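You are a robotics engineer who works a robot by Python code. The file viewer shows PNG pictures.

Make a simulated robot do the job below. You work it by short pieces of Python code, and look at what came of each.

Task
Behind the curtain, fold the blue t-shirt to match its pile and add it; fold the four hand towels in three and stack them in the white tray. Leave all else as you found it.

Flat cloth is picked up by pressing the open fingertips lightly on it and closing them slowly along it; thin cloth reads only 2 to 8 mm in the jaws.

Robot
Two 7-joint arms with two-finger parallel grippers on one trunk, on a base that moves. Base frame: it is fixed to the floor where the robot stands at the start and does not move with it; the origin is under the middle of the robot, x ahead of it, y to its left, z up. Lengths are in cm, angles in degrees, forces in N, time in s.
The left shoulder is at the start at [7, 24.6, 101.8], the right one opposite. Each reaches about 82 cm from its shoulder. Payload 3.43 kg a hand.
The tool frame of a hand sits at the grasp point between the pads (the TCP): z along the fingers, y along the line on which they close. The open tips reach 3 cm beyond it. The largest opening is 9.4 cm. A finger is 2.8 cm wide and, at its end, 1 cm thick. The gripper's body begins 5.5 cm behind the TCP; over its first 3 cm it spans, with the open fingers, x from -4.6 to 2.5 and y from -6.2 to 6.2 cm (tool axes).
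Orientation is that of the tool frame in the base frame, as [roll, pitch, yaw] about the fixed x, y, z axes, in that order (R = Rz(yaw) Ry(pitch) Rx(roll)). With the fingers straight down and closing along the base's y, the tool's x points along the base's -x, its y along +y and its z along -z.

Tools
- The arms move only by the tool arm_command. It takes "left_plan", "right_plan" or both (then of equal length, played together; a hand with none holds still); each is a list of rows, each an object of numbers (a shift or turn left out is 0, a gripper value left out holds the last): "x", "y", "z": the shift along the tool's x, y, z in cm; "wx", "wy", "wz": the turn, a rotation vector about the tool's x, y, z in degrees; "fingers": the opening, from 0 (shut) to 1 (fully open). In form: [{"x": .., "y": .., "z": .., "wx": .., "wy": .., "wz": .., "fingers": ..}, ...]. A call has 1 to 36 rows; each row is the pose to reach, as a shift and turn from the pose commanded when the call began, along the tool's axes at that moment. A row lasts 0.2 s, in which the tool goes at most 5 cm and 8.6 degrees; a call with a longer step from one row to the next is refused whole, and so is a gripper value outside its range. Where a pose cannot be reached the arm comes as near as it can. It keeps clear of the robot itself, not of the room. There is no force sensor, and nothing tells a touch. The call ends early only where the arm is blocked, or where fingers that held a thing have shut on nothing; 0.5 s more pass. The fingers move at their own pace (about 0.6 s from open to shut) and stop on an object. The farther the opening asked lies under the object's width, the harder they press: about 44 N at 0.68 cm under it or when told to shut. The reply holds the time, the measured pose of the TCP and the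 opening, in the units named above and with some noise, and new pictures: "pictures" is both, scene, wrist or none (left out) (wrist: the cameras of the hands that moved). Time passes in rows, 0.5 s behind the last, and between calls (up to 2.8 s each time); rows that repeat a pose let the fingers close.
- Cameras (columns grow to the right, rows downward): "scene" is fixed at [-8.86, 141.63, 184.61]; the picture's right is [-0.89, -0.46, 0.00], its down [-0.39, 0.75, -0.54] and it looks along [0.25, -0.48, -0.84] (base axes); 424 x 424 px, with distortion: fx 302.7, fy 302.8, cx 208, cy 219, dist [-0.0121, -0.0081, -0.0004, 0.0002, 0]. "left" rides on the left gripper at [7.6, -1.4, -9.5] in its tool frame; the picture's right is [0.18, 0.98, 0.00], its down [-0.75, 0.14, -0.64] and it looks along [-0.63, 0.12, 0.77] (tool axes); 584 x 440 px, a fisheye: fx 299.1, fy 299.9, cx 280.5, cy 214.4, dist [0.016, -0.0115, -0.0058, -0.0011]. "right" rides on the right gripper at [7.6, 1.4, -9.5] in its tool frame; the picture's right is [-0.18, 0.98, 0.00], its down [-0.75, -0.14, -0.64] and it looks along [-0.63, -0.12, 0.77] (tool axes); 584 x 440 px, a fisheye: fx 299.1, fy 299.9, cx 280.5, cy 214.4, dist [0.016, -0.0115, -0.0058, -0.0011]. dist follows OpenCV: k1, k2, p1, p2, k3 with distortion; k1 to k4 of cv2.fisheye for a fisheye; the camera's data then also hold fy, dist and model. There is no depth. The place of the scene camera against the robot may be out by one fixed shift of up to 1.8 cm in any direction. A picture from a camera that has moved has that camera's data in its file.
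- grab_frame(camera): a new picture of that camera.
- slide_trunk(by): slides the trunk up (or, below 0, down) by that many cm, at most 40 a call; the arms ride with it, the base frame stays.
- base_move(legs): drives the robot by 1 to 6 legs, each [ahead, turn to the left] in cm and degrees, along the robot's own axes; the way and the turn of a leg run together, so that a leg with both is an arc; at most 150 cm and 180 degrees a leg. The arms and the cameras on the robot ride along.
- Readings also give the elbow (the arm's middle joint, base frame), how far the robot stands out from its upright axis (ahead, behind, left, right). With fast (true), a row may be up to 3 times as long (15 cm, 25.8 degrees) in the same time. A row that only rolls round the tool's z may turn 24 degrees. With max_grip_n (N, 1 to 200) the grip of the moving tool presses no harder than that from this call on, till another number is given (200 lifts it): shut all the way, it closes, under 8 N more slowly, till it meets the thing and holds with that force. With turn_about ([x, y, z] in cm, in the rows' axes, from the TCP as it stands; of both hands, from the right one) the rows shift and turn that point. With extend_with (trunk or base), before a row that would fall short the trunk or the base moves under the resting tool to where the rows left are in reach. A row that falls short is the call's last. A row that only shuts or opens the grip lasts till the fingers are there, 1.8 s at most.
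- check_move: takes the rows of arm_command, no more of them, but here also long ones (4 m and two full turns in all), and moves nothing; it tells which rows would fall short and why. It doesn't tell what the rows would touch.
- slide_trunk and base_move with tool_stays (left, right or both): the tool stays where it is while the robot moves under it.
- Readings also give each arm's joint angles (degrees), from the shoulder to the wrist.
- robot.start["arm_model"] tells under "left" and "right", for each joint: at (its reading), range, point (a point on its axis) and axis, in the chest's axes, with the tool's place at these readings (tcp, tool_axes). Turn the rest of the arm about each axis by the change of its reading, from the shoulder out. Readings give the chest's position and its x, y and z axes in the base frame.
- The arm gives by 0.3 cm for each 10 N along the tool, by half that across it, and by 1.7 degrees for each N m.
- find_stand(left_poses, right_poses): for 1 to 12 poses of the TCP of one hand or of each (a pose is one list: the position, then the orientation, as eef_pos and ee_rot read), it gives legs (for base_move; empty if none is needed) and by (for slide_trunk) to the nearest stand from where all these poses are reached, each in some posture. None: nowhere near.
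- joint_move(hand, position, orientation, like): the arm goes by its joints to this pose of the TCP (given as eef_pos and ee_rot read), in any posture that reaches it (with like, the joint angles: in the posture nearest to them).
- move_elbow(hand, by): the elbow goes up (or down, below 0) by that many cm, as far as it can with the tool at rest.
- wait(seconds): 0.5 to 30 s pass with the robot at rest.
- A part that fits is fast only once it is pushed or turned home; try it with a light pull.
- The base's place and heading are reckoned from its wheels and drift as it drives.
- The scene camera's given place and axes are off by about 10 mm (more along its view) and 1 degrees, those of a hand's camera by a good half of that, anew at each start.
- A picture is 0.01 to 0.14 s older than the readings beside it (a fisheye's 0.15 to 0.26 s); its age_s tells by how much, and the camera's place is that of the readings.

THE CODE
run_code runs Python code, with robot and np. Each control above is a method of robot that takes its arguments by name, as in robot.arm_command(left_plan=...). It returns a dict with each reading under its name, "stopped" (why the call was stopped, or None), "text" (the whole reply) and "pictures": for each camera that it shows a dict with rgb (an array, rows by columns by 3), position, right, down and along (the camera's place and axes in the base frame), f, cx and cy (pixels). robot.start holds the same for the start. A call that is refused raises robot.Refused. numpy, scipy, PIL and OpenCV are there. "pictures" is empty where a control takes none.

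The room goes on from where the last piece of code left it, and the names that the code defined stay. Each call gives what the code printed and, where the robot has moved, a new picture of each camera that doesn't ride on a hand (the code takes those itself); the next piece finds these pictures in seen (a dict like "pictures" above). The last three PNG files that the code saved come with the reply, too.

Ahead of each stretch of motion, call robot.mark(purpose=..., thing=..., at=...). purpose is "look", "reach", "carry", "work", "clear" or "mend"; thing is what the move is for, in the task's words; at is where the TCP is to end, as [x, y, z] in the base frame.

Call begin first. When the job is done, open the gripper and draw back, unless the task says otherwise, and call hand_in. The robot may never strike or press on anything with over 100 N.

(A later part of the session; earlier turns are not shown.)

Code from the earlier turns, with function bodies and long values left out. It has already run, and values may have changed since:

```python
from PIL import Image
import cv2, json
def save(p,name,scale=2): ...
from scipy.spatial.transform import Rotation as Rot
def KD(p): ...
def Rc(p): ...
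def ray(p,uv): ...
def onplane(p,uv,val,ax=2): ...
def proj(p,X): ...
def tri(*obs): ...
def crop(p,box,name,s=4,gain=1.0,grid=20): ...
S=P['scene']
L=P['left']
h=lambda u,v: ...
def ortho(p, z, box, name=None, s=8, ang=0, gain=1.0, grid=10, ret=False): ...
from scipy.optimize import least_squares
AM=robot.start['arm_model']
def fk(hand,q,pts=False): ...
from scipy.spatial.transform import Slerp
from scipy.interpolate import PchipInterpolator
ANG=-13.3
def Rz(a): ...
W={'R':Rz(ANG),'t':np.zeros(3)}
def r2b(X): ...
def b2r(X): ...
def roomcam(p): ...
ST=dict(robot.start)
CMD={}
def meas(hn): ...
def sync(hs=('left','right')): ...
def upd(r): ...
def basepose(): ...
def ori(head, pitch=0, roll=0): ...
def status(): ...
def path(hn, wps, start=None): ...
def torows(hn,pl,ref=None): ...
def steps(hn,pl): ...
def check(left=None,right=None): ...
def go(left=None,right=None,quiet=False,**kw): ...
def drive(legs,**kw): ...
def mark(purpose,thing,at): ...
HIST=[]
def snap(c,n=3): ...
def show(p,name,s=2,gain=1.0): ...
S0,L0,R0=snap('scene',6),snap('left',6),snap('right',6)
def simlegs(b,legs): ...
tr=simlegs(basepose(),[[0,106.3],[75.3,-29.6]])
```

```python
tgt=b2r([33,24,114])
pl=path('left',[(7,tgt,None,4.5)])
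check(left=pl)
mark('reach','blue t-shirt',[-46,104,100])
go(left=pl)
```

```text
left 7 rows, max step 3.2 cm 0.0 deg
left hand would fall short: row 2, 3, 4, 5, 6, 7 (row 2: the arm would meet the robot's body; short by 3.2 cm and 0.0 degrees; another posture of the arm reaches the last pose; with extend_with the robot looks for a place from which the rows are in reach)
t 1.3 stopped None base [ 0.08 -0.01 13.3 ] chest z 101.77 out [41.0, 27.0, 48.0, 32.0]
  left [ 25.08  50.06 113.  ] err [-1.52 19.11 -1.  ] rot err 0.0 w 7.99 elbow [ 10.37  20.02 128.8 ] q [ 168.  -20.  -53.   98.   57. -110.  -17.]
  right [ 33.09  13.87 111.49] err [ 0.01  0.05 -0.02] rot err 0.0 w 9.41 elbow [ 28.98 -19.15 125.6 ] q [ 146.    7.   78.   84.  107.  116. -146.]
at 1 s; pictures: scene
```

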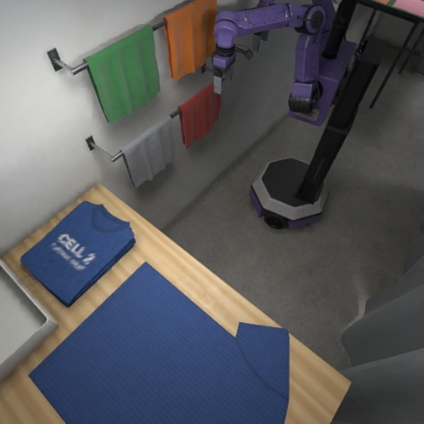

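```python
print(ST['text'])
sync(); CMD['left'][2]=8.0
def rv2m(v):
    th=np.linalg.norm(v)
    if th<1e-12: return np.eye(3)
    k=v/th; K=np.array([[0,-k[2],k[1]],[k[2],0,-k[0]],[-k[1],k[0],0]]); return np.eye(3)+np.sin(th)*K+(1-np.cos(th))*K@K
MOD={}
for hn in('left','right'):
    X,T,PP,AA=fk(hn,[0]*7,True); MOD[hn]=(X,T,PP,AA,np.array(AM[hn]['range']))
def fk2(hn,q):
    X,T,P0,A0,_=MOD[hn]; Rm=np.eye(3); t=np.zeros(3); PP=np.zeros((7,3)); AA=np.zeros((7,3))
    for i in range(7):
        PP[i]=Rm@P0[i]+t; AA[i]=Rm@A0[i]; Ri=rv2m(A0[i]*np.radians(q[i])); t=Rm@(P0[i]-Ri@P0[i])+t; Rm=Rm@Ri
    return Rm@X+t,Rm@T,PP,AA
def ik(hn,X,T,q0,elb=None,it=60):
    q=np.array(q0,float); lim=MOD[hn][4]
    for k in range(it):
        x,t,PP,AA=fk2(hn,q)
        e=np.r_[X-x,20*Rot.from_matrix(T@t.T).as_rotvec()]
        J=np.r_[np.cross(AA,x-PP).T,20*AA.T]
        Jp=J.T@np.linalg.inv(J@J.T+0.5*np.eye(6)); dq=Jp@e
        if elb is not None and k<it-12:
            Je=np.cross(AA,PP[3]-PP).T; Je[:,3:]=0
            N=np.eye(7)-np.linalg.pinv(J)@J; dq+=N@(Je.T@(np.array(elb)-PP[3]))*0.001
        elif np.linalg.norm(e)<0.02: break
        dq=np.degrees(dq); dq*=min(1,20/np.abs(dq).max())
        q=np.clip(q+dq,lim[:,0]+1,lim[:,1]-1)
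    x,t,PP,AA=fk2(hn,q); return q,np.linalg.norm(np.r_[X-x,20*Rot.from_matrix(T@t.T).as_rotvec()]),PP[3]
def tochest(X,T,b,cz):
    Rb=Rz(b[2]); return Rb.T@(np.array(X,float)-[b[0],b[1],cz]),Rb.T@T
Tdown=np.diag([-1.,1,-1])
for elb in[(15,30,28),(15,45,20),(15,50,8),(15,50,-5)]:
    q,e,el=ik('left',np.array([33,25,12.]),Tdown,ST['left_joint angles'],elb); print('L',q.round(0),round(e,2),el)
for elb in[(15,-30,28),(15,-45,20),(15,-50,8)]:
    q,e,el=ik('right',np.array([33,-23,10.]),Tdown,ST['right_joint angles'],elb); print('R',q.round(0),round(e,2),el)
```

```text
t: 1.3
left_eef_pos: [35.92, 42.95, 113.0]
left_ee_rot: [180.0, 0.1, -180.0]
left_width: 7.99
left_joint angles: [167.8, -19.8, -53.3, 97.7, 57.4, -110.5, -16.6]
left_elbow: [14.7, 17.1, 128.8]
left hand out of reach, approached as far as the arm can: row 2 (row 2: the arm would meet the robot's body; short by 3.2 cm and 0.0 degrees)
right_eef_pos: [35.39, 5.89, 111.49]
right_ee_rot: [-180.0, 0.0, -180.0]
right_width: 9.41
right_joint angles: [146.1, 7.0, 77.9, 83.5, 106.8, 115.7, -146.1]
right_elbow: [23.8, -25.3, 125.6]
left joints allow a turn about the tool's z of: [150.0, 0.0]
trunk travel left (down, up): [-59.8, 24.2]
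robot x, y, heading: [0.07, -0.03, 0.0]
stands out: [41.0, 27.0, 48.0, 32.0]
chest position: [0.01, 0.05, 101.77]
chest axes: [[1.0, 0.0001, -0.0002], [-0.0001, 1.0, -0.0005], [0.0002, 0.0005, 1.0]]
L [ 169.   37.   20.  118.   20. -123.   75.] 19.13 [14.25 41.33 22.71]
L [ 169.   57.   56.  111.   15. -142.  106.] 0.02 [12.05 47.41 17.38]
L [ 146.   61.   83.  111.   27. -163.  133.] 0.02 [16.56 48.52 13.58]
L [ 146.   61.   83.  111.   27. -163.  133.] 0.13 [16.59 48.52 13.56]
R [ 169.   55.   54.  114.   91.  133. -171.] 2.02 [ 12.24 -46.91  18.  ]
R [ 168.   55.   55.  114.   90.  134. -171.] 2.0 [ 12.34 -47.    17.85]
R [ 154.   59.   73.  114.   78.  144. -171.] 2.48 [ 15.47 -48.04  15.09]
at 1 s; pictures: none, as the robot has not moved
```

```python
rng=np.random.default_rng(0)
def swivel_elb(hn,X,T,sw):
    sg=1 if hn=='left' else -1
    sh=np.array([7,24.63*sg,0]); w=X-19*T[:,2]; d=w-sh; n=np.linalg.norm(d); d/=n
    up=np.array([0,0,1.])-d*d[2]; up/=np.linalg.norm(up); out=np.cross(up,d)*sg
    a=(29.1**2-33.6**2+n*n)/(2*n); r=np.sqrt(max(29.1**2-a*a,0))
    return sh+a*d+r*(np.cos(np.radians(sw))*up+np.sin(np.radians(sw))*out)
def postures(hn,X,T,sw,n=14):
    el=swivel_elb(hn,X,T,sw); lim=MOD[hn][4]; res=[]
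    for i in range(n):
        q0=rng.uniform(lim[:,0]*.7,lim[:,1]*.7); q0[0]=rng.uniform(30,160); q0[1]=rng.uniform(0,70); q0[3]=90; q0[2]=rng.uniform(20,120)*(1 if hn=='right' else -1)
        q,e,E=ik(hn,X,T,q0,el)
        if e<.1 and np.linalg.norm(E-el)<3 and not any(np.abs(q-r[0]).max()<12 for r in res): res.append((q,E))
    return res
for hn,X,pit in(('left',(33,26,10),0),('left',(33,27,-19),20),('left',(55,27,-18),-25),('right',(45,-23,-19),20)):
    for sw in(20,45,70):
        for q,E in postures(hn,np.array(X,float),ori(0,pit),sw): print(hn,X,sw,q.round(0),E.round(0))
```

```text
left (33, 26, 10) 70 [ 169.   60.   55.  114.   11. -141.  105.] [12. 49. 16.]
left (55, 27, -18) 20 [ 122.   13.   14.   64.   14. -104.   40.] [33. 30. 13.]
left (55, 27, -18) 45 [ 116.   25.   37.   64.   -3. -112.   54.] [32. 35. 10.]
left (55, 27, -18) 45 [117.  24.  34.  64. 106. 111. 161.] [32. 35. 10.]
left (55, 27, -18) 70 [ 105.   34.   62.   64.  -15. -126.   69.] [32. 38.  5.]
right (45, -23, -19) 20 [ 159.   18.    9.  131.  106.   25. -125.] [ 20. -33.  25.]
right (45, -23, -19) 20 [159.  18.   9. 131. -61. -25.  67.] [ 20. -33.  25.]
right (45, -23, -19) 45 [152.  41.  20. 131. -75. -49.  82.] [ 20. -43.  19.]
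right (45, -23, -19) 45 [ 152.   41.   20.  131.   79.   49. -123.] [ 20. -43.  19.]
right (45, -23, -19) 70 [132.  62.  43. 131. -80. -74.  88.] [ 20. -49.   9.]
right (45, -23, -19) 70 [ 127.   64.   49.  131.   56.   77. -135.] [ 20. -50.   7.]
at 1 s; pictures: none, as the robot has not moved
```

```python
X=np.array([41,25,2.]); T=ori(0,15)
for sw in(30,45):
    for q,E in postures('left',X,T,sw): print(sw,q.round(0),E.round(0))
q,e,E=ik('left',X,T,ST['left_joint angles'],swivel_elb('left',X,T,40),it=120); print(q,e,E)
def jmove(hn,X,T,like=None):
    kw=dict(hand=hn,position=[float(x) for x in r2b(X)],orientation=[float(x) for x in Rot.from_matrix(W['R']@T).as_euler('xyz',degrees=True)])
    if like is not None: kw['like']=[float(x) for x in like]
    r=robot.joint_move(**kw); upd(r); CMD[hn]=[np.array(X,float),T,CMD[hn][2]]; status()
    if r['stopped']: print(r['text'])
def short(r): return ('out of reach' in r['text']) or ('short by' in r['text'])
def check(left=None,right=None,verbose=True):
    kw={}
    for hn,pl in(('left',left),('right',right)):
        if pl: 
            if verbose: print(hn,len(pl),'rows, max step %.1f cm %.1f deg'%steps(hn,pl))
            if len(pl)>36: pl=[pl[int(round(i))] for i in np.linspace(0,len(pl)-1,36)]
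            kw[hn+'_plan']=torows(hn,pl)
    r=robot.check_move(**kw); ok='short' not in r['text']
    if verbose or not ok: print(r['text'][:900])
    return ok
def go(left=None,right=None,quiet=False,force=False,**kw):
    if not force and not check(left,right,verbose=False): raise RuntimeError('not run: check failed')
    n=len(left or right)
    for i in range(0,n,36):
        a={}
        for hn,pl in(('left',left),('right',right)):
            if pl: a[hn+'_plan']=torows(hn,pl[i:i+36])
        r=robot.arm_command(**a,**kw); upd(r)
        for hn,pl in(('left',left),('right',right)):
            if pl: CMD[hn]=list(pl[i:i+36][-1])
        if r['stopped'] or short(r):
            print('STOPPED',r['text']); status(); sync([hn for hn,pl in(('left',left),('right',right)) if pl]); raise RuntimeError('stopped')
    if not quiet: status()
if e<.1:
    b=basepose()
    jmove('left',Rz(b[2])@X+[b[0],b[1],101.8],Rz(b[2])@T,q)
```

```text
[ 169.     58.12   39.94  122.39  -28.93 -100.65   79.33] 0.7615029832817953 [12.45 48.19 16.18]
at 1 s; pictures: none, as the robot has not moved
```

```python
X=np.array([43,25,-8.]); T=ori(0,15)
q,e,E=ik('left',X,T,ST['left_joint angles'],swivel_elb('left',X,T,40),it=120); print(q,e,E)
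for sw in(40,):
    for q_,E_ in postures('left',X,T,sw): print(sw,q_.round(0),E_.round(0))
b=basepose(); print('room',Rz(b[2])@X+[b[0],b[1],116])
X=np.array([38,24,-9.]); T=ori(0,0)
q,e,E=ik('left',X,T,ST['left_joint angles'],swivel_elb('left',X,T,45),it=120); print(q,e,E)
print('room',Rz(b[2])@X+[b[0],b[1],116])
```

```text
[169.    44.95  18.64 128.5  -42.12 -68.16  65.32] 2.449903487256196 [13.79 44.4  20.25]
room [ 36.17  34.21 108.  ]
[169.    45.14  21.35 128.78 -26.76 -81.28  66.99] 0.6207713923981688 [13.75 44.37 20.29]
room [ 31.53  32.09 107.  ]
at 1 s; pictures: none, as the robot has not moved
```

```python
mark('reach','blue t-shirt',[-46,104,100])
drive([[0,110.3]])
r=robot.slide_trunk(by=14); upd(r); sync(); status()
L1,R1=snap('left'),snap('right')
show(L1,'a.png',2,1.3); show(R1,'b.png',2,1.3)
```

```text
t 6.4 stopped None base [  0.09   0.32 124.  ] chest z 101.77 out [41.0, 27.0, 48.0, 32.0]
  left [-55.64   5.84 113.  ] err [0. 0. 0.] rot err 0.0 w 7.99 elbow [-22.31   2.64 128.8 ] q [ 168.  -20.  -53.   98.   57. -110.  -17.]
  right [-24.6   26.05 111.54] err [0. 0. 0.] rot err 0.0 w 9.41 elbow [  7.74  33.79 125.6 ] q [ 146.    7.   78.   84.  107.  116. -146.]
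t 8.5 stopped None base [  0.09   0.32 123.9 ] chest z 115.8 out [41.0, 27.0, 48.0, 32.0]
  left [-55.61   5.89 126.98] err [0. 0. 0.] rot err 0.0 w 7.99 elbow [-22.31   2.64 142.8 ] q [ 168.  -20.  -53.   98.   57. -110.  -17.]
  right [-24.54  26.09 125.47] err [0. 0. 0.] rot err 0.0 w 9.41 elbow [  7.71  33.88 139.6 ] q [ 146.    7.   78.   84.  107.  116. -146.]
at 9 s; pictures: scene, a.png, b.png
```

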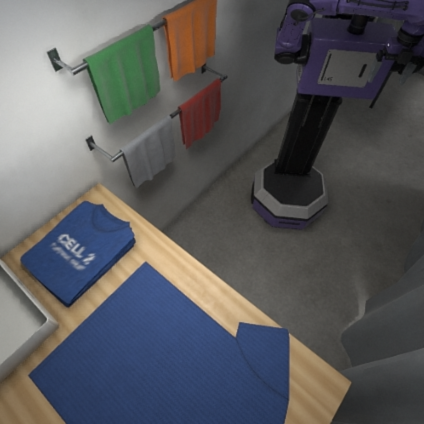

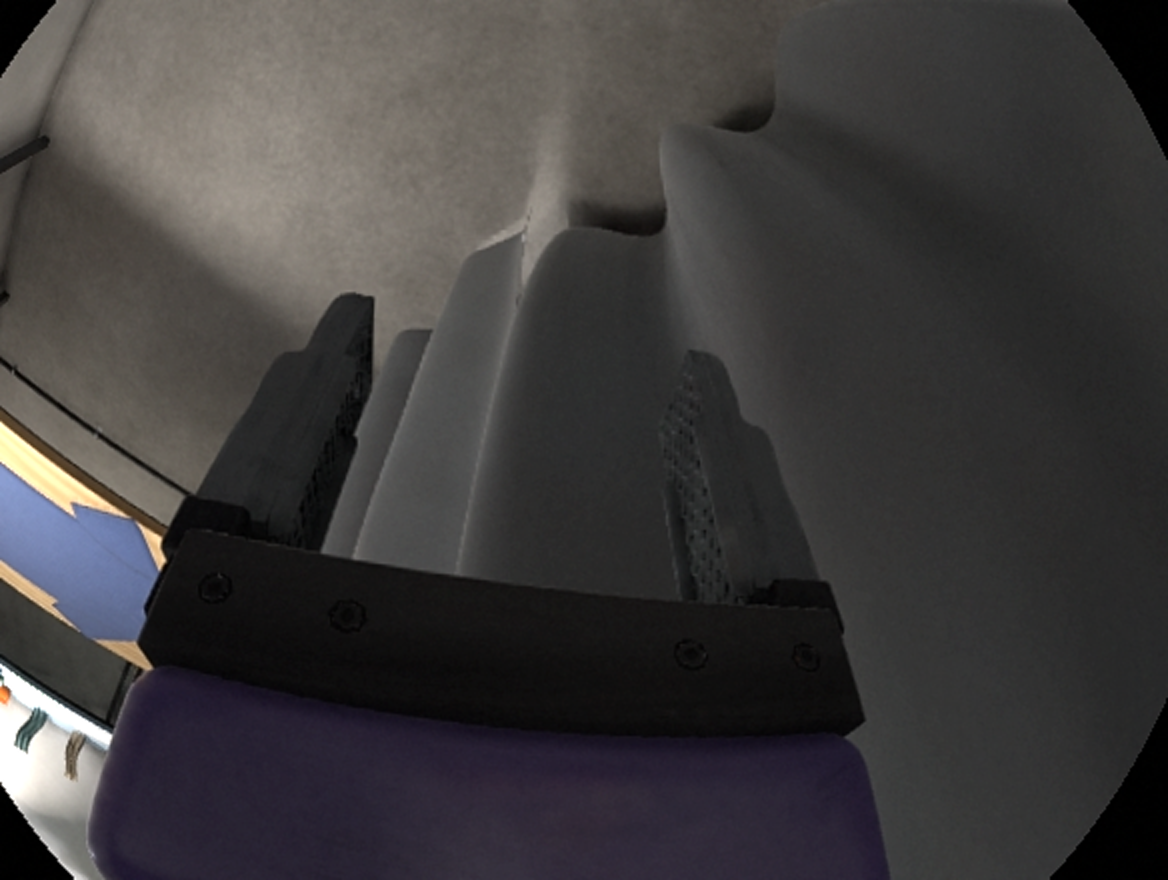

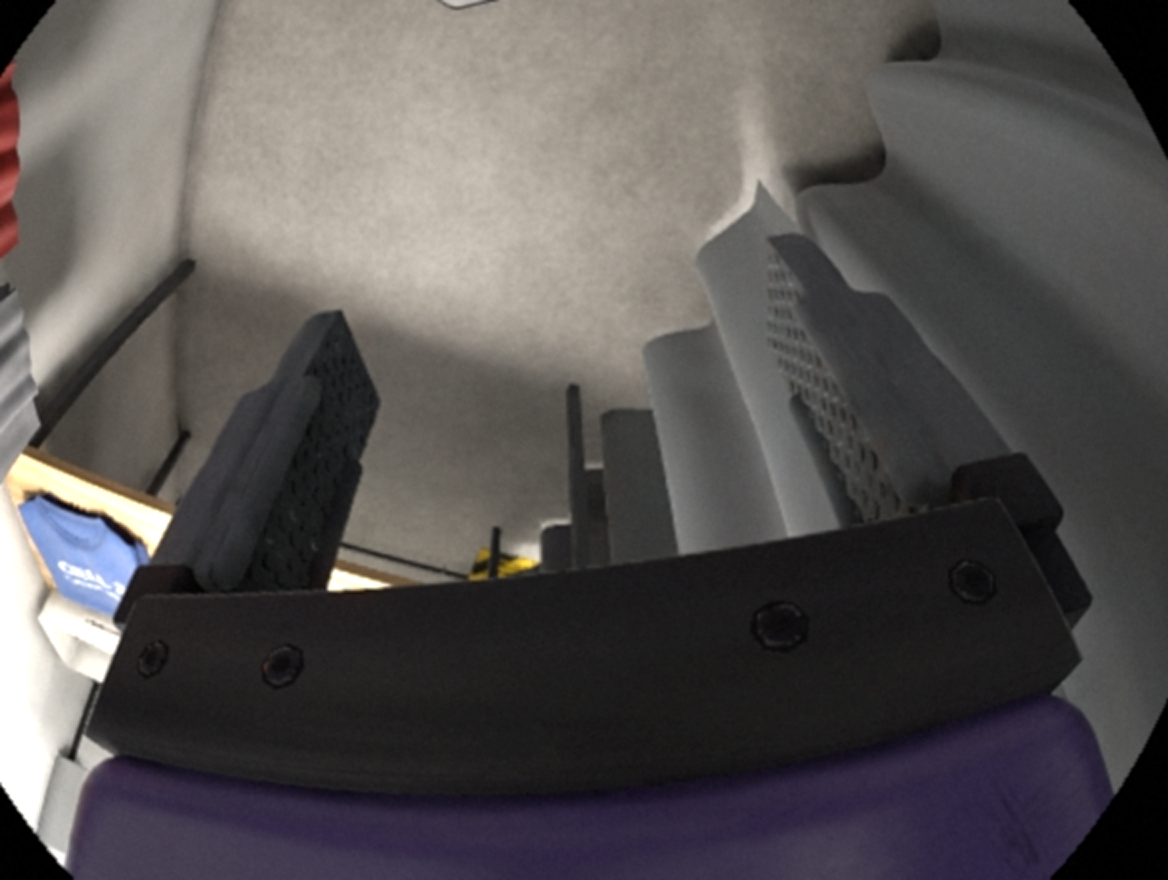

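```python
print('folds R',onplane(R1,[h(870,70),h(800,190),h(697,260),h(645,345),h(603,412),h(541,527)],2))
print('folds L',onplane(L1,[h(662,135),h(565,230),h(465,260),h(400,335)],2))
print('folds S',onplane(S0,[(341,335),(365,302),(404,268)],2))
print('legs',onplane(R1,[h(573,387),h(497,530),h(190,263),h(186,433)],0))
for X,pit in(((42,24,-14),10),((42,20,-14),10)):
  for sw in(25,40,55):
    for q_,E_ in postures('left',np.array(X,float),ori(0,pit),sw): print(X,sw,q_.round(0),E_.round(0))
```

```text
folds R [[-87.39  -2.71   2.  ]
 [-87.85  31.62   2.  ]
 [-74.32  59.13   2.  ]
 [-73.99  86.13   2.  ]
 [-73.54 110.68   2.  ]
 [-75.91 163.48   2.  ]]
folds L [[-85.44   4.79   2.  ]
 [-86.74  36.71   2.  ]
 [-74.6   59.12   2.  ]
 [-75.42  87.81   2.  ]]
folds S [[-74.92  57.27   2.  ]
 [-76.95  30.12   2.  ]
 [-86.56  -7.63   2.  ]]
legs [[-62.81 107.42   0.  ]
 [-63.34 173.37   0.  ]
 [ 50.62 108.78   0.  ]
 [ 50.85 175.01   0.  ]]
(42, 24, -14) 25 [168.  24.   9. 130. -31. -45.  48.] [15. 36. 26.]
(42, 24, -14) 40 [165.  37.  16. 130. -44. -57.  63.] [16. 42. 22.]
(42, 24, -14) 40 [ 165.   37.   16.  130.  106.   57. -148.] [16. 42. 22.]
(42, 24, -14) 55 [158.  51.  25. 130. -51. -71.  74.] [17. 46. 17.]
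(42, 20, -14) 25 [165.  22.  17. 129. -32. -46.  56.] [17. 34. 26.]
(42, 20, -14) 40 [159.  35.  25. 129. -45. -58.  71.] [18. 40. 22.]
(42, 20, -14) 55 [150.  47.  36. 129. -52. -72.  81.] [20. 45. 17.]
(42, 20, -14) 55 [ -30.  133. -144.  129.  -52.  -72.   81.] [20. 45. 17.]
at 9 s; pictures: none, as the robot has not moved
```

```python
X=np.array([44,25,-13.]); T=ori(0,10)
q,e,E=ik('left',X,T,[163,36,17,128,-44,-57,63],swivel_elb('left',X,T,40),it=120); print(q,e,E)
b=basepose()
jmove('left',Rz(b[2])@X+[b[0],b[1],115.8],Rz(b[2])@T,q)
def solve_arc(goal,b=None):
    b=b or basepose(); dx,dy=goal[0]-b[0],goal[1]-b[1]; ch=np.degrees(np.arctan2(dy,dx)); t2=2*(((goal[2]-ch)+180)%360-180)
    t1=((goal[2]-t2-b[2])+180)%360-180; d=np.hypot(dx,dy); a=np.radians(abs(t2))/2
    return [[0,t1],[d*(a/np.sin(a) if a>1e-6 else 1),t2]]
print(solve_arc((-18.5,62,90)))
```

```text
[163.84  37.19  15.75 125.27 -40.84 -58.75  58.83] 2.5891245883083345e-14 [16.29 41.47 21.84]
t 11.2 stopped None base [  0.09   0.32 123.9 ] chest z 115.77 out [48.0, 27.0, 50.0, 32.0]
  left [-45.13  22.95 102.81] err [0.07 0.06 0.01] rot err 0.1 w 7.99 elbow [-44.73  -9.86 136.5 ] q [162.  40.  19. 125. -43. -62.  63.]
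  right [-24.62  26.07 125.54] err [-0.08 -0.03  0.07] rot err 0.0 w 9.41 elbow [  7.74  33.79 139.6 ] q [ 146.    7.   78.   83.  107.  116. -146.]
[[0, np.float64(-0.3571969794037386)], [np.float64(65.35045843873459), np.float64(-33.54280302059624)]]
at 11 s; pictures: scene
```

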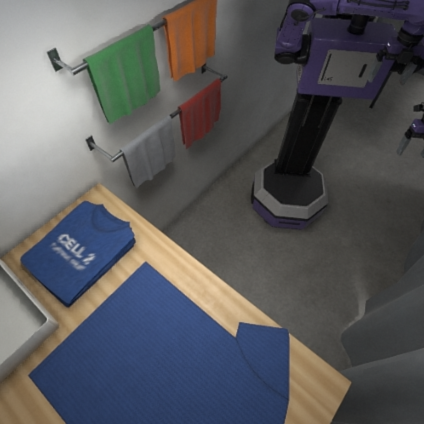

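```python
L1b=snap('left')
drive([[65.3,-33.9]])
L2,R2,S2=snap('left',5),snap('right',5),snap('scene',5)
show(L2,'a.png',2); show(R2,'b.png',2)
a=ortho(L2,79.7,(-80,55,90,190),None,7); b_=ortho(R2,79.7,(-80,55,90,190),None,7)
Image.fromarray(np.vstack([a,b_])).save('c.png')
```

```text
t 15.2 stopped None base [-17.9   58.09  90.2 ] chest z 115.77 out [48.0, 27.0, 50.0, 32.0]
  left [-43.11 102.27 102.75] err [0. 0. 0.] rot err 0.0 w 7.99 elbow [-60.9   74.59 136.4 ] q [162.  40.  19. 125. -43. -62.  62.]
  right [-24.17  93.51 125.52] err [0. 0. 0.] rot err 0.0 w 9.41 elbow [  7.02  82.01 139.6 ] q [ 146.    7.   78.   84.  107.  116. -146.]
at 15 s; pictures: scene, a.png, b.png, c.png
```

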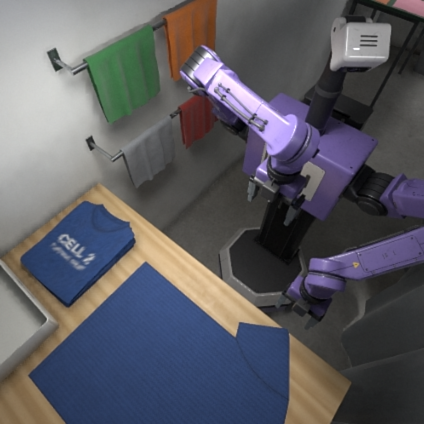

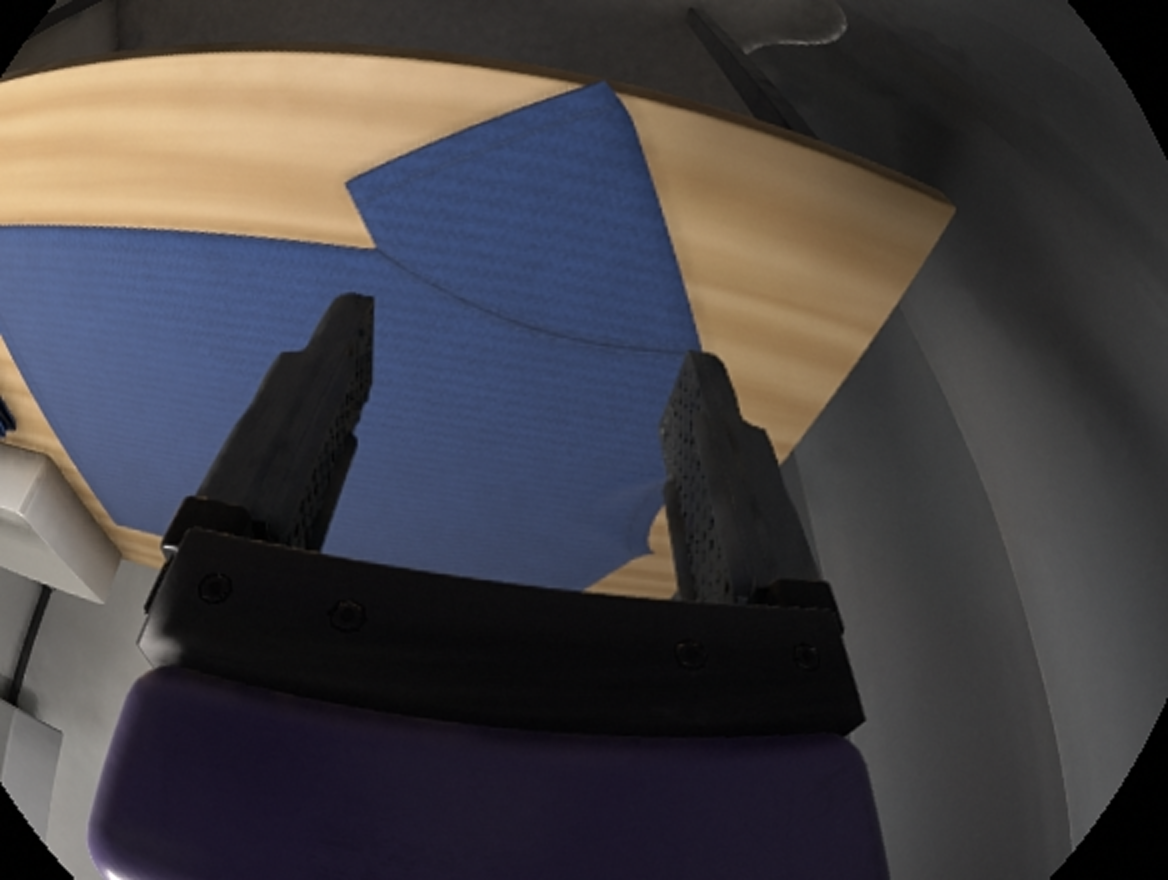

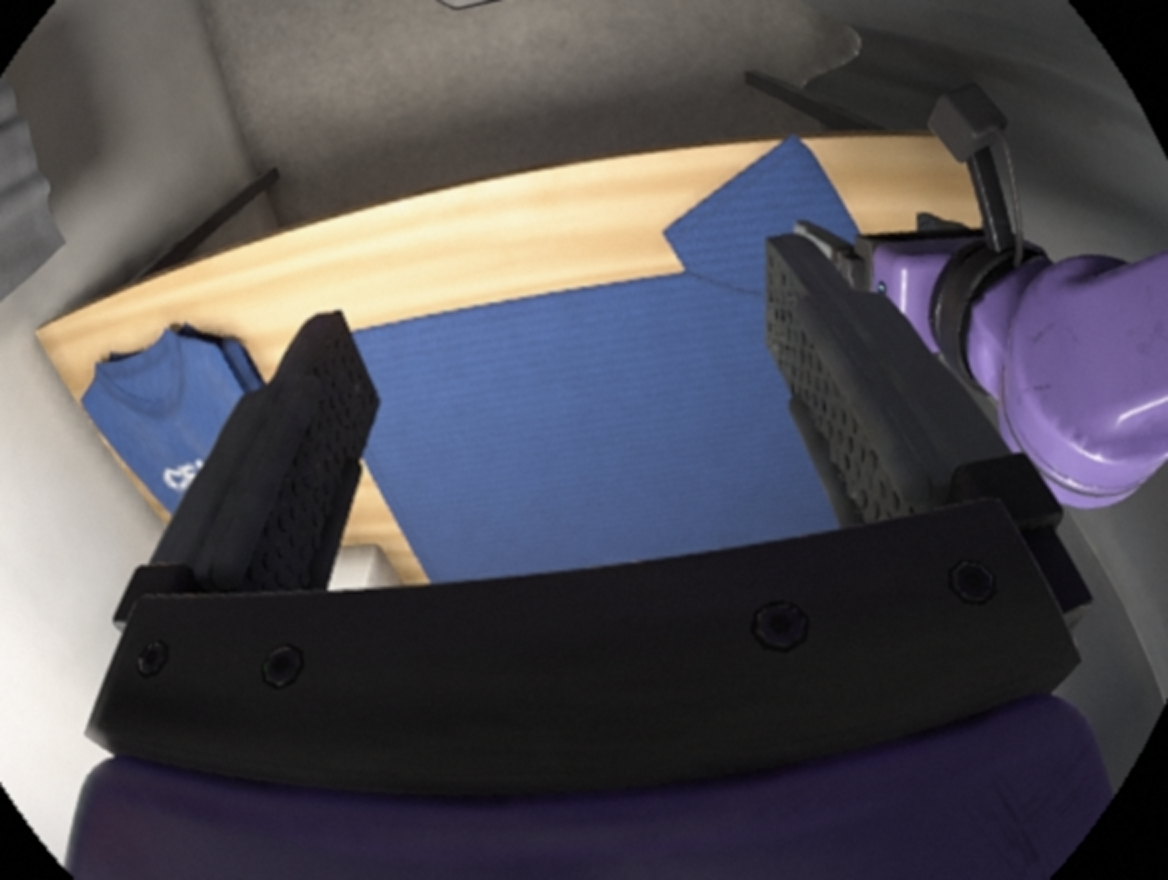

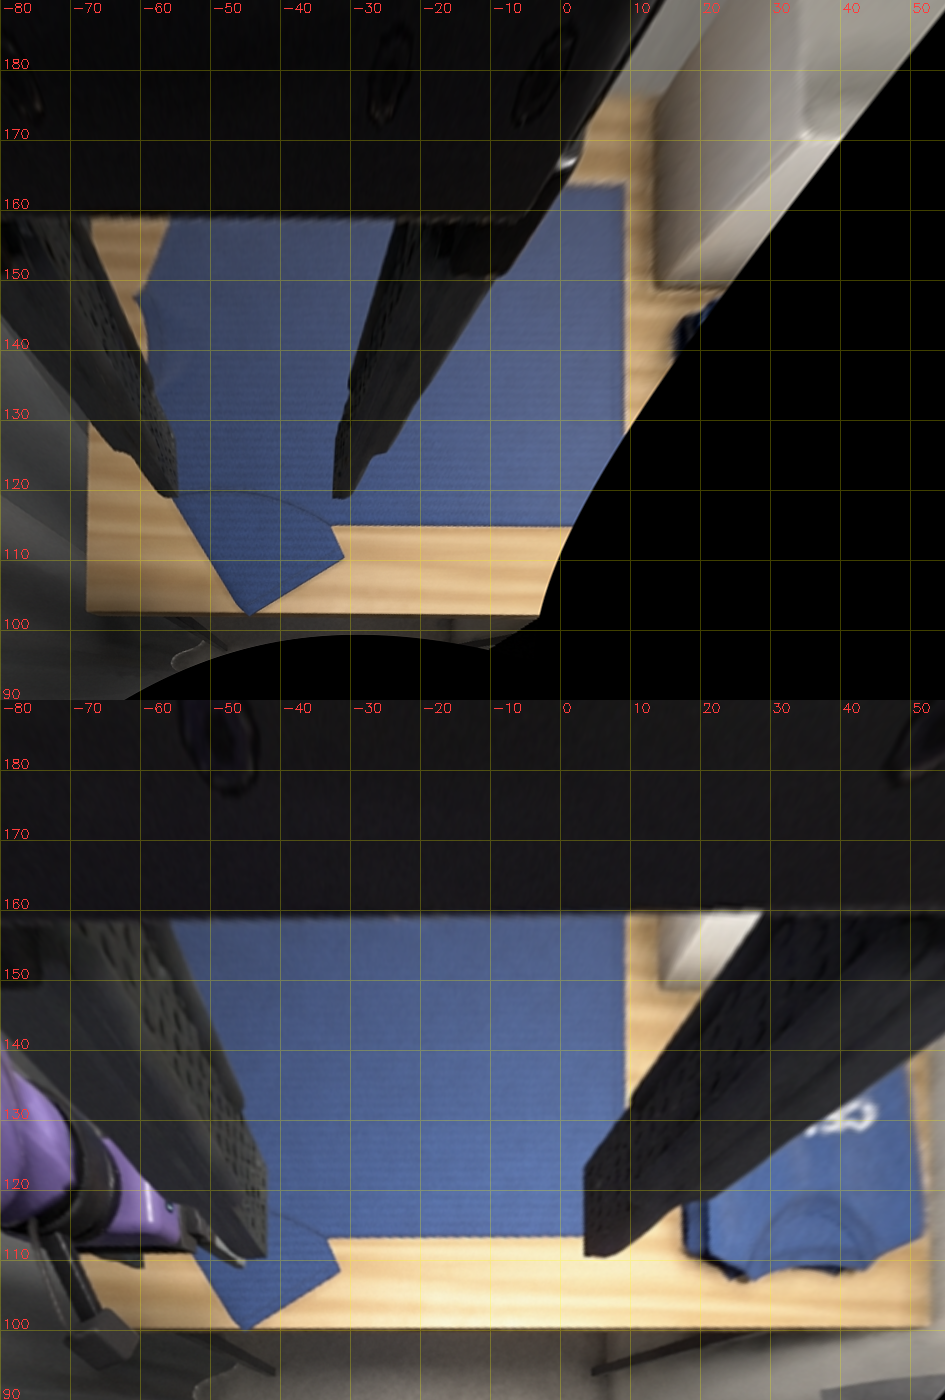

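```python
def montage(items,name,r=14,s=10,cols=4,gain=1.0):
    tiles=[]
    for it in items:
        p,(u,v)=it[0],it[1]; g=it[2] if len(it)>2 else gain
        M=np.array([[1/s,0,u-r],[0,1/s,v-r]],float)
        a=cv2.warpAffine(np.clip(p['rgb'].astype(float)*g,0,255).astype(np.uint8),M,(2*r*s,2*r*s),flags=cv2.INTER_CUBIC|cv2.WARP_INVERSE_MAP)
        c=r*s
        for d in((1,0),(-1,0),(0,1),(0,-1)): cv2.line(a,(c+d[0]*6,c+d[1]*6),(c+d[0]*20,c+d[1]*20),(255,255,0),1)
        cv2.putText(a,'%.1f,%.1f'%(u,v),(3,14),0,.5,(255,80,80),1); tiles.append(a)
    while len(tiles)%cols: tiles.append(np.zeros_like(tiles[0]))
    Image.fromarray(np.vstack([np.hstack(tiles[i:i+cols]) for i in range(0,len(tiles),cols)])).save(name)
crop(L0,(100,130,220,280),'a.png',7,1.8,10)
crop(L0,(300,150,420,310),'b.png',7,1.8,10)
a=Image.open('a.png');b_=Image.open('b.png'); im=Image.new('RGB',(a.width+b_.width,b_.height)); im.paste(a,(0,0)); im.paste(b_,(a.width,0)); im.save('a.png')
crop(R2,(100,140,220,300),'c.png',7,2.2,10)
crop(R2,(360,105,480,265),'b.png',7,1.8,10)
a=Image.open('c.png');b_=Image.open('b.png'); im=Image.new('RGB',(a.width+b_.width,b_.height)); im.paste(a,(0,0)); im.paste(b_,(a.width,0)); im.save('b.png')
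montage([(L0,h(215,587)),(L0,h(348,616)),(L0,h(691,654)),(L0,h(807,657)),(R0,h(152,657),3),(R0,h(283,666),3),(R0,h(779,626),3),(R0,h(972,582),3)],'c.png',gain=1.8)
```

```text
at 15 s; pictures: a.png, b.png, c.png
```

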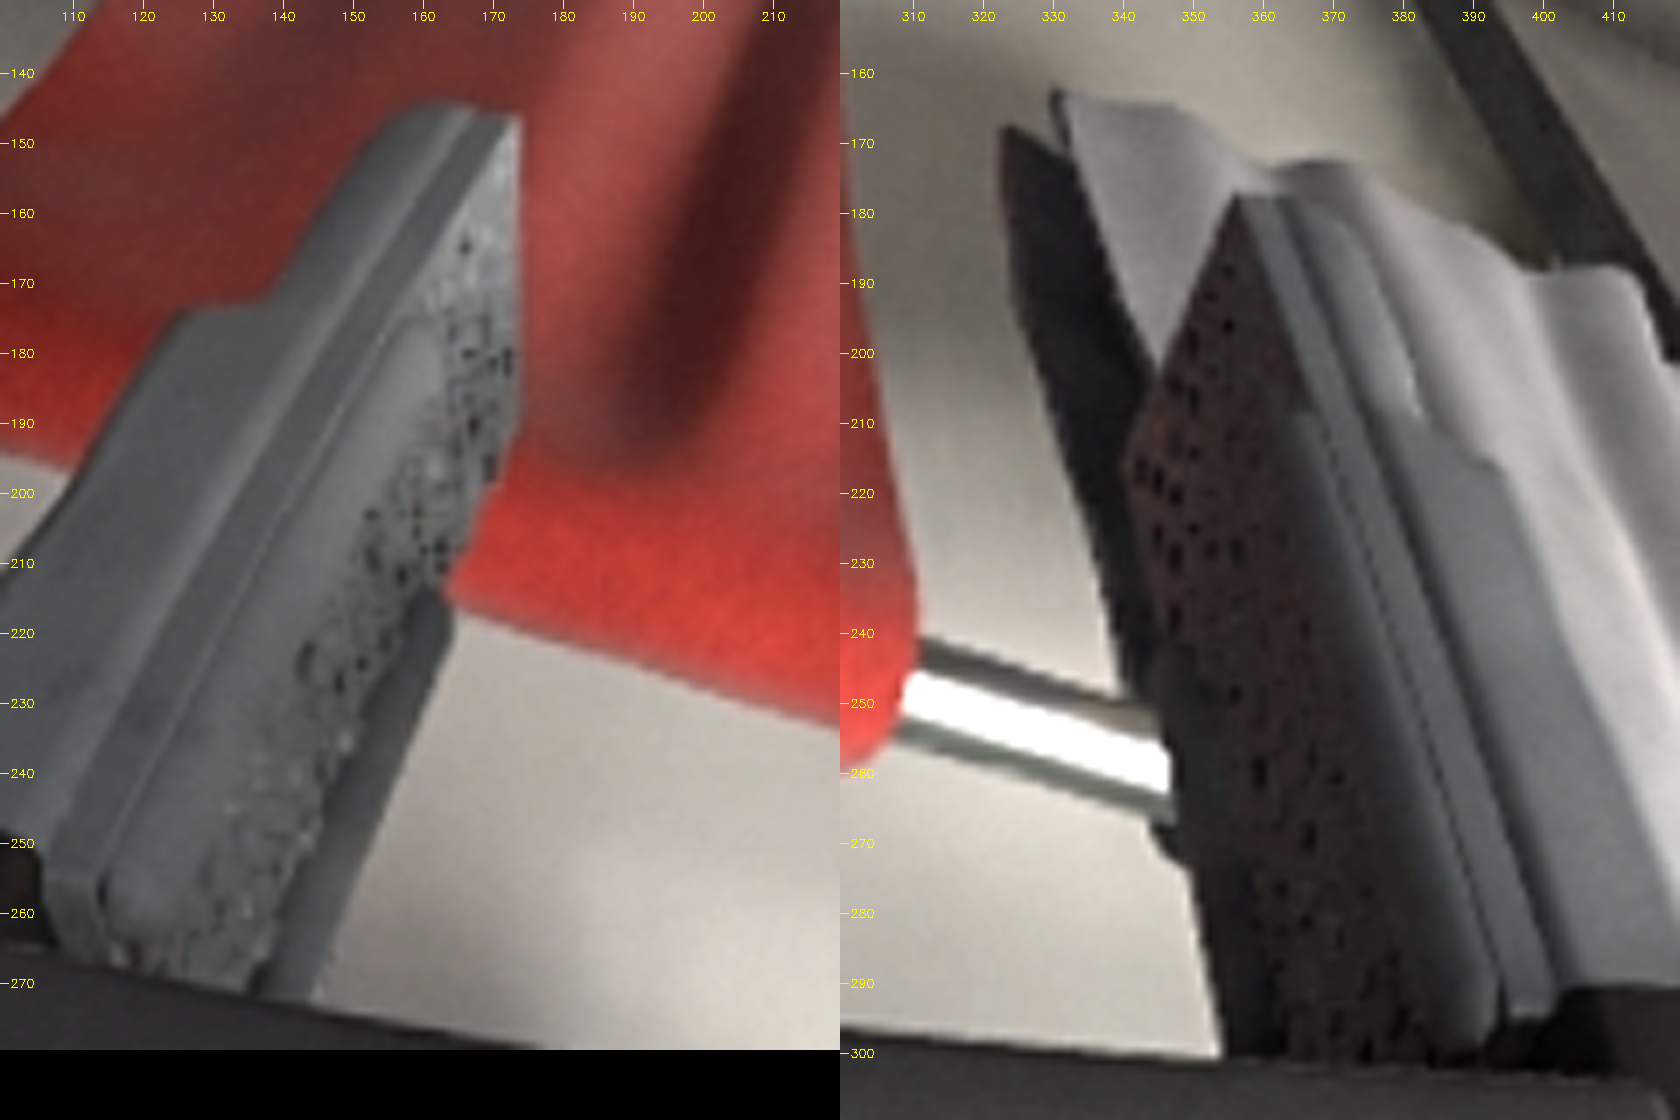

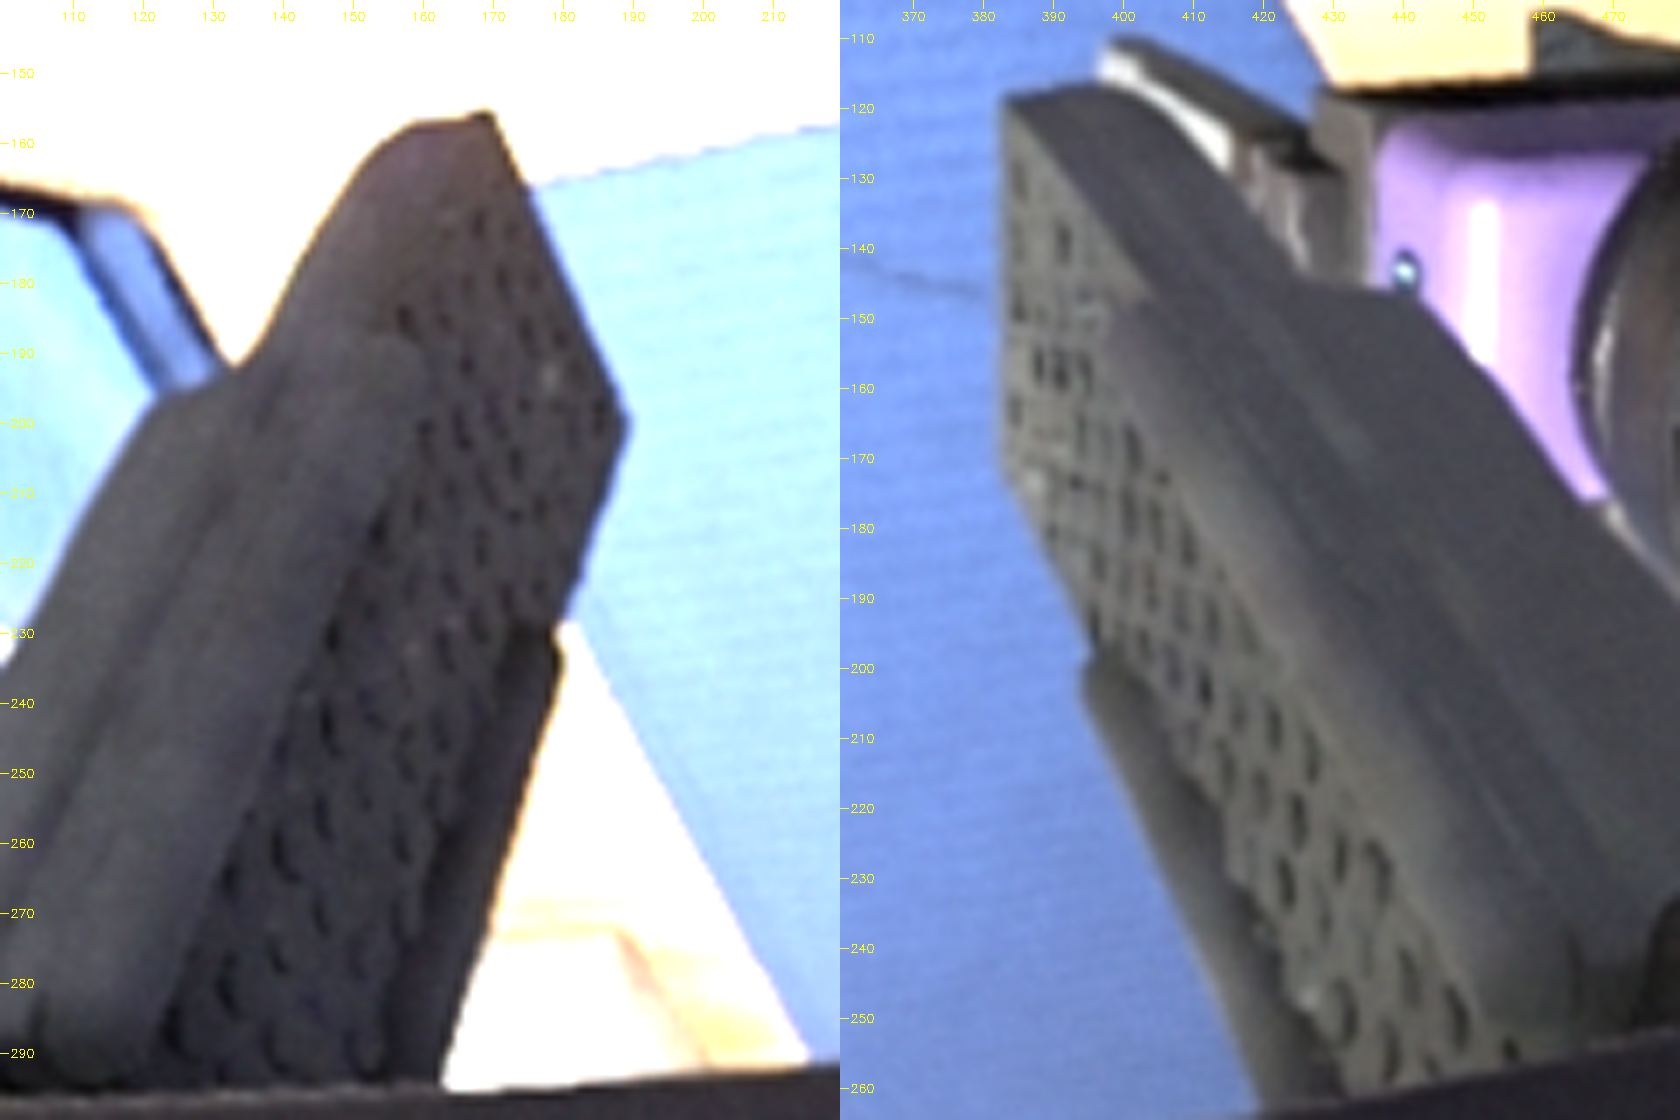

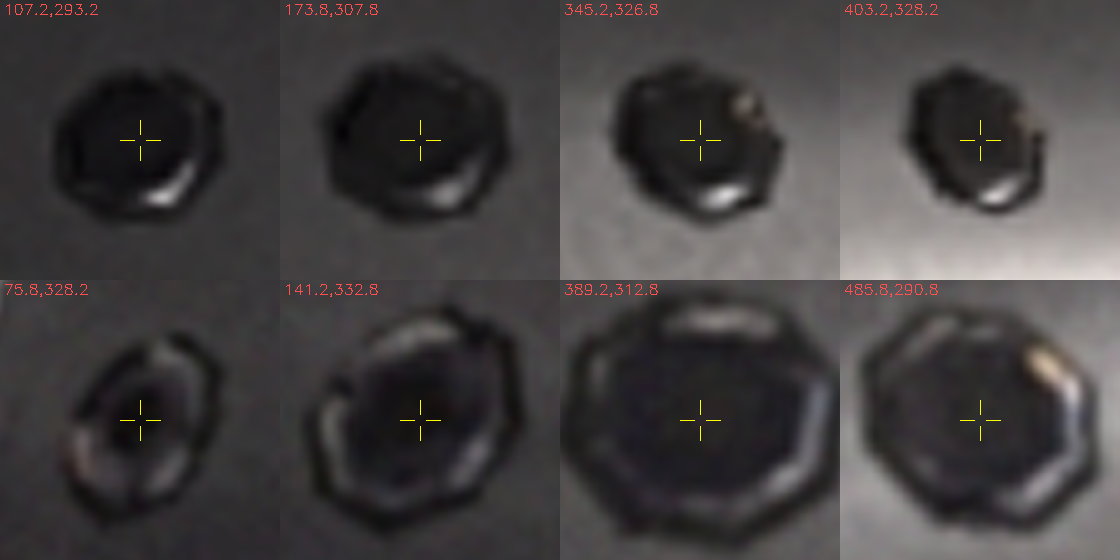

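```python
def edgepts(p,A,B,z=79.8,n=10,half=3.0,mode='blue'):
    A=np.array(A,float);B=np.array(B,float); d=(B-A)/np.linalg.norm(B-A); nn=np.array([-d[1],d[0]]); out=[]
    img=p['rgb'].astype(np.float32)
    f=img[...,0]-img[...,2] if mode=='blue' else img.mean(2)
    for t in np.linspace(0,1,n):
        c=A+(B-A)*t; uv=proj(p,[[*(c-nn*half),z],[*(c+nn*half),z]])
        if (uv<3).any() or (uv[:,0]>img.shape[1]-4).any() or (uv[:,1]>img.shape[0]-4).any(): continue
        Lp=np.linalg.norm(uv[1]-uv[0]); m=int(Lp*5)+2; ss=np.linspace(0,1,m); pts=(uv[0]+(uv[1]-uv[0])*ss[:,None]).astype(np.float32)
        v=cv2.remap(cv2.GaussianBlur(f,(0,0),.7),pts[None,:,0],pts[None,:,1],cv2.INTER_CUBIC)[0]
        g=np.abs(np.gradient(v)); g=np.convolve(g,np.ones(5)/5,'same'); i=g.argmax()
        if 2<i<m-3: out.append(pts[i])
    return np.array(out,float)
S0['stand']=-1;L0['stand']=0;R0['stand']=0;L2['stand']=2;R2['stand']=2
EO=[]
def addE(p,name,A,B,**k): EO.append((p,name,edgepts(p,A,B,**k)))
addE(S0,'front',(-68,101),(-52,101.2),mode='g');addE(S0,'front',(-40,101.2),(45,102),mode='g',n=15)
addE(S0,'left',(-70.5,103),(-70.5,111),mode='g',n=4)
addE(S0,'near',(-30,114.3),(4,114.7));addE(S0,'hem',(7,118),(6,162));addE(S0,'far',(-10,165),(3,165.3),n=5)
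addE(S0,'cuff',(-43,103),(-35,108),n=5,half=2);addE(S0,'stop',(-51,105),(-57,115),n=5,half=2);addE(S0,'sund',(-33.9,110.3),(-34.9,112.5),n=3,half=1.2)
addE(L0,'front',(-6,101.5),(35,102),mode='g',half=1.2);addE(L0,'near',(0,114.5),(5,114.5),n=4);addE(L0,'hem',(7.3,117),(7.3,128),n=5)
addE(L2,'front',(-65,102.6),(-49,102.4),mode='g',half=.5);addE(L2,'front',(-39,102.4),(-6,102.2),mode='g',half=.5)
addE(L2,'left',(-67.5,104),(-67.3,124),mode='g')
addE(L2,'near',(-30,115),(-2,114.8));addE(L2,'hem',(9,135),(9,161));addE(L2,'far',(2.5,163.7),(7,163.7),n=4)
addE(L2,'cuff',(-41,104.5),(-33,109),n=5,half=2);addE(L2,'stop',(-48,106.5),(-54,117),n=5,half=2);addE(L2,'sund',(-31.4,111.5),(-32.3,113.7),n=3,half=1.2)
addE(R2,'front',(-38,100.3),(48,100.3),mode='g',half=1.5,n=15);addE(R2,'front',(-60,100.3),(-50,100.3),mode='g',half=1.5,n=4)
addE(R2,'near',(-30,113.3),(0,113.3));addE(R2,'hem',(9.3,138),(9.3,157),half=2)
addE(R2,'cuff',(-41,102.5),(-33.5,107.3),n=5,half=2);addE(R2,'stop',(-48,104),(-51,109),n=4,half=1.5);addE(R2,'sund',(-32,109.7),(-32.9,112),n=3,half=1.2)
ims=[]
for p in(S0,L2,R2):
    a=cv2.resize(p['rgb'],None,fx=2,fy=2)
    for q,nm,pts in EO:
        if q is p:
            for u,v in pts: cv2.circle(a,(int(u*2+.5),int(v*2+.5)),2,(255,0,0),-1)
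    ims.append(a)
GO=[(L0,'tn',-1,(174.0,146.3)),(L0,'tf',-1,(174.2,190.5)),(L0,'tn',1,(356.3,177.3)),(L0,'tf',1,(339.5,214.5)),
    (R2,'tn',-1,(169.8,155.3)),(R2,'tf',-1,(189.7,200.3)),(R2,'tn',1,(382.5,118.3)),(R2,'tf',1,(382.5,173)),
    (L0,'b1',-1,(107.0,293.7)),(L0,'b2',-1,(173.6,307.8)),(L0,'b2',1,(345.0,327.1)),(L0,'b1',1,(402.8,328.2)),
    (R2,'b1',-1,(76.0,329.2)),(R2,'b2',-1,(140.9,332.8)),(R2,'b2',1,(389.8,313.0)),(R2,'b1',1,(485.6,290.8))]
LN={'front':(0,101.5,0),'left':(-69,140,90),'near':(0,114.5,0),'hem':(7,140,90),'far':(0,165,0),'cuff':(-38,106,33),'stop':(-52,110,122),'sund':(-33,112,115)}
lnames=list(LN)
def corr(p,c,st=None):
    q=dict(p); Rm=Rc(p); U,_,Vt=np.linalg.svd(Rm); Rm=U@Vt
    pos=np.array(p['position'])+Rm@c[:3]; Rm=Rm@rv2m(np.radians(c[3:6]))
    if st is not None:
        Rr=Rz(st[2]); c0=np.array([0,100,0.]); pos=Rr@(pos-c0)+c0+[st[0],st[1],0]; Rm=Rr@Rm
    q['position']=pos; q['right'],q['down'],q['along']=Rm.T; return q
def unpack(x):
    C={'left':x[0:6],'right':x[6:12],'scene':x[12:18]}; return C,{0:x[18:21],2:np.zeros(3),-1:None},x[21],x[22],x[23:28],x[28:].reshape(-1,2)
def resid(x,parts=False):
    C,STs,zt,a,B,LL=unpack(x); r=[];rg=[]
    for p,nm,pts in EO:
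        if not len(pts): continue
        q=corr(p,C[p['cam']],STs[p['stand']]); z=zt+(0 if nm in('front','left') else .15)
        i=lnames.index(nm); u0,v0,an=LN[nm]; an=np.radians(an+LL[i,1]); nn=np.array([-np.sin(an),np.cos(an),0])
        X=onplane(q,pts,z); d=(X-[u0,v0,0])@nn-LL[i,0]
        sc=np.linalg.norm(proj(q,X+nn*.1)-proj(q,X),axis=1)*10
        r+=list(d*sc/0.8)
    for p,nm,sg,uv in GO:
        q=corr(p,C[p['cam']]); X,T=p['tool']
        pt={'tn':(a,4.7*sg,3),'tf':(-a,4.7*sg,3),'b1':(B[0],B[1]*sg,B[2]),'b2':(B[0],B[3]*sg,B[4])}[nm]
        rg+=list((proj(q,X+T@np.array(pt))[0]-uv)/0.7)
    pr=np.r_[x[0:3]/.5,x[3:6]/.6,x[6:9]/.5,x[9:12]/.6,x[12:15]/1.5,x[15:18]/1.,x[18:21]/1.5,(a-1.2)/.3,(B[0]-2.5)/.15,(LL[1,1]-LL[0,1])/.1]
    return (np.array(r),np.array(rg),pr) if parts else np.r_[r,rg,pr]
x0=np.r_[np.zeros(21),79.7,1.2,2.5,4.5,-6,2.5,-6,np.zeros(2*len(LN))]
sol=least_squares(resid,x0,loss='soft_l1'); C,STs,zt,a,B,LL=unpack(sol.x)
print(C,STs,'zt',zt,'a',a,B); print(dict(zip(lnames,LL.round(2).tolist())))
rr=resid(sol.x,True); print(np.std(rr[0]),rr[1])
cov=np.linalg.inv(sol.jac.T@sol.jac); print(np.sqrt(np.diag(cov))[:23])
Image.fromarray(ims[0]).save('a.png');Image.fromarray(ims[1]).save('b.png');Image.fromarray(ims[2]).save('c.png')
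```

```text
{'left': array([ 0.72, -0.64, -0.87, -0.35,  0.6 , -0.56]), 'right': array([-0.11,  0.11,  1.48, -0.38,  0.78,  0.19]), 'scene': array([-0.21, -0.53,  2.69, -0.45,  0.15,  0.21])} {0: array([ 0.84, -0.29, -0.86]), 2: array([0., 0., 0.]), -1: None} zt 79.91076141544919 a 1.3483896396302966 [ 2.38  3.91 -6.18  2.15 -6.19]
{'front': [0.17, 0.26], 'left': [-0.47, 0.26], 'near': [-0.22, 0.48], 'hem': [-0.83, 0.41], 'far': [-1.28, 0.8], 'cuff': [-0.57, -0.62], 'stop': [-0.33, 0.37], 'sund': [-0.15, 0.01]}
0.2995217934131463 [-0.36  0.63 -0.07 -0.51 -0.3  -0.18  0.68  1.97  0.32 -1.12  0.58  0.96  0.19  0.21 -0.29 -2.05  0.12  0.13 -0.25 -0.06  0.05 -0.28  0.15 -0.21
  0.06 -0.01 -0.1   0.23 -0.27  0.    0.07  0.05]
[0.03 0.05 0.05 0.17 0.12 0.11 0.03 0.04 0.04 0.11 0.12 0.11 0.97 0.92 0.71 0.54 0.46 0.22 0.49 0.42 0.39 0.26 0.02]
at 15 s; pictures: a.png, b.png, c.png
```

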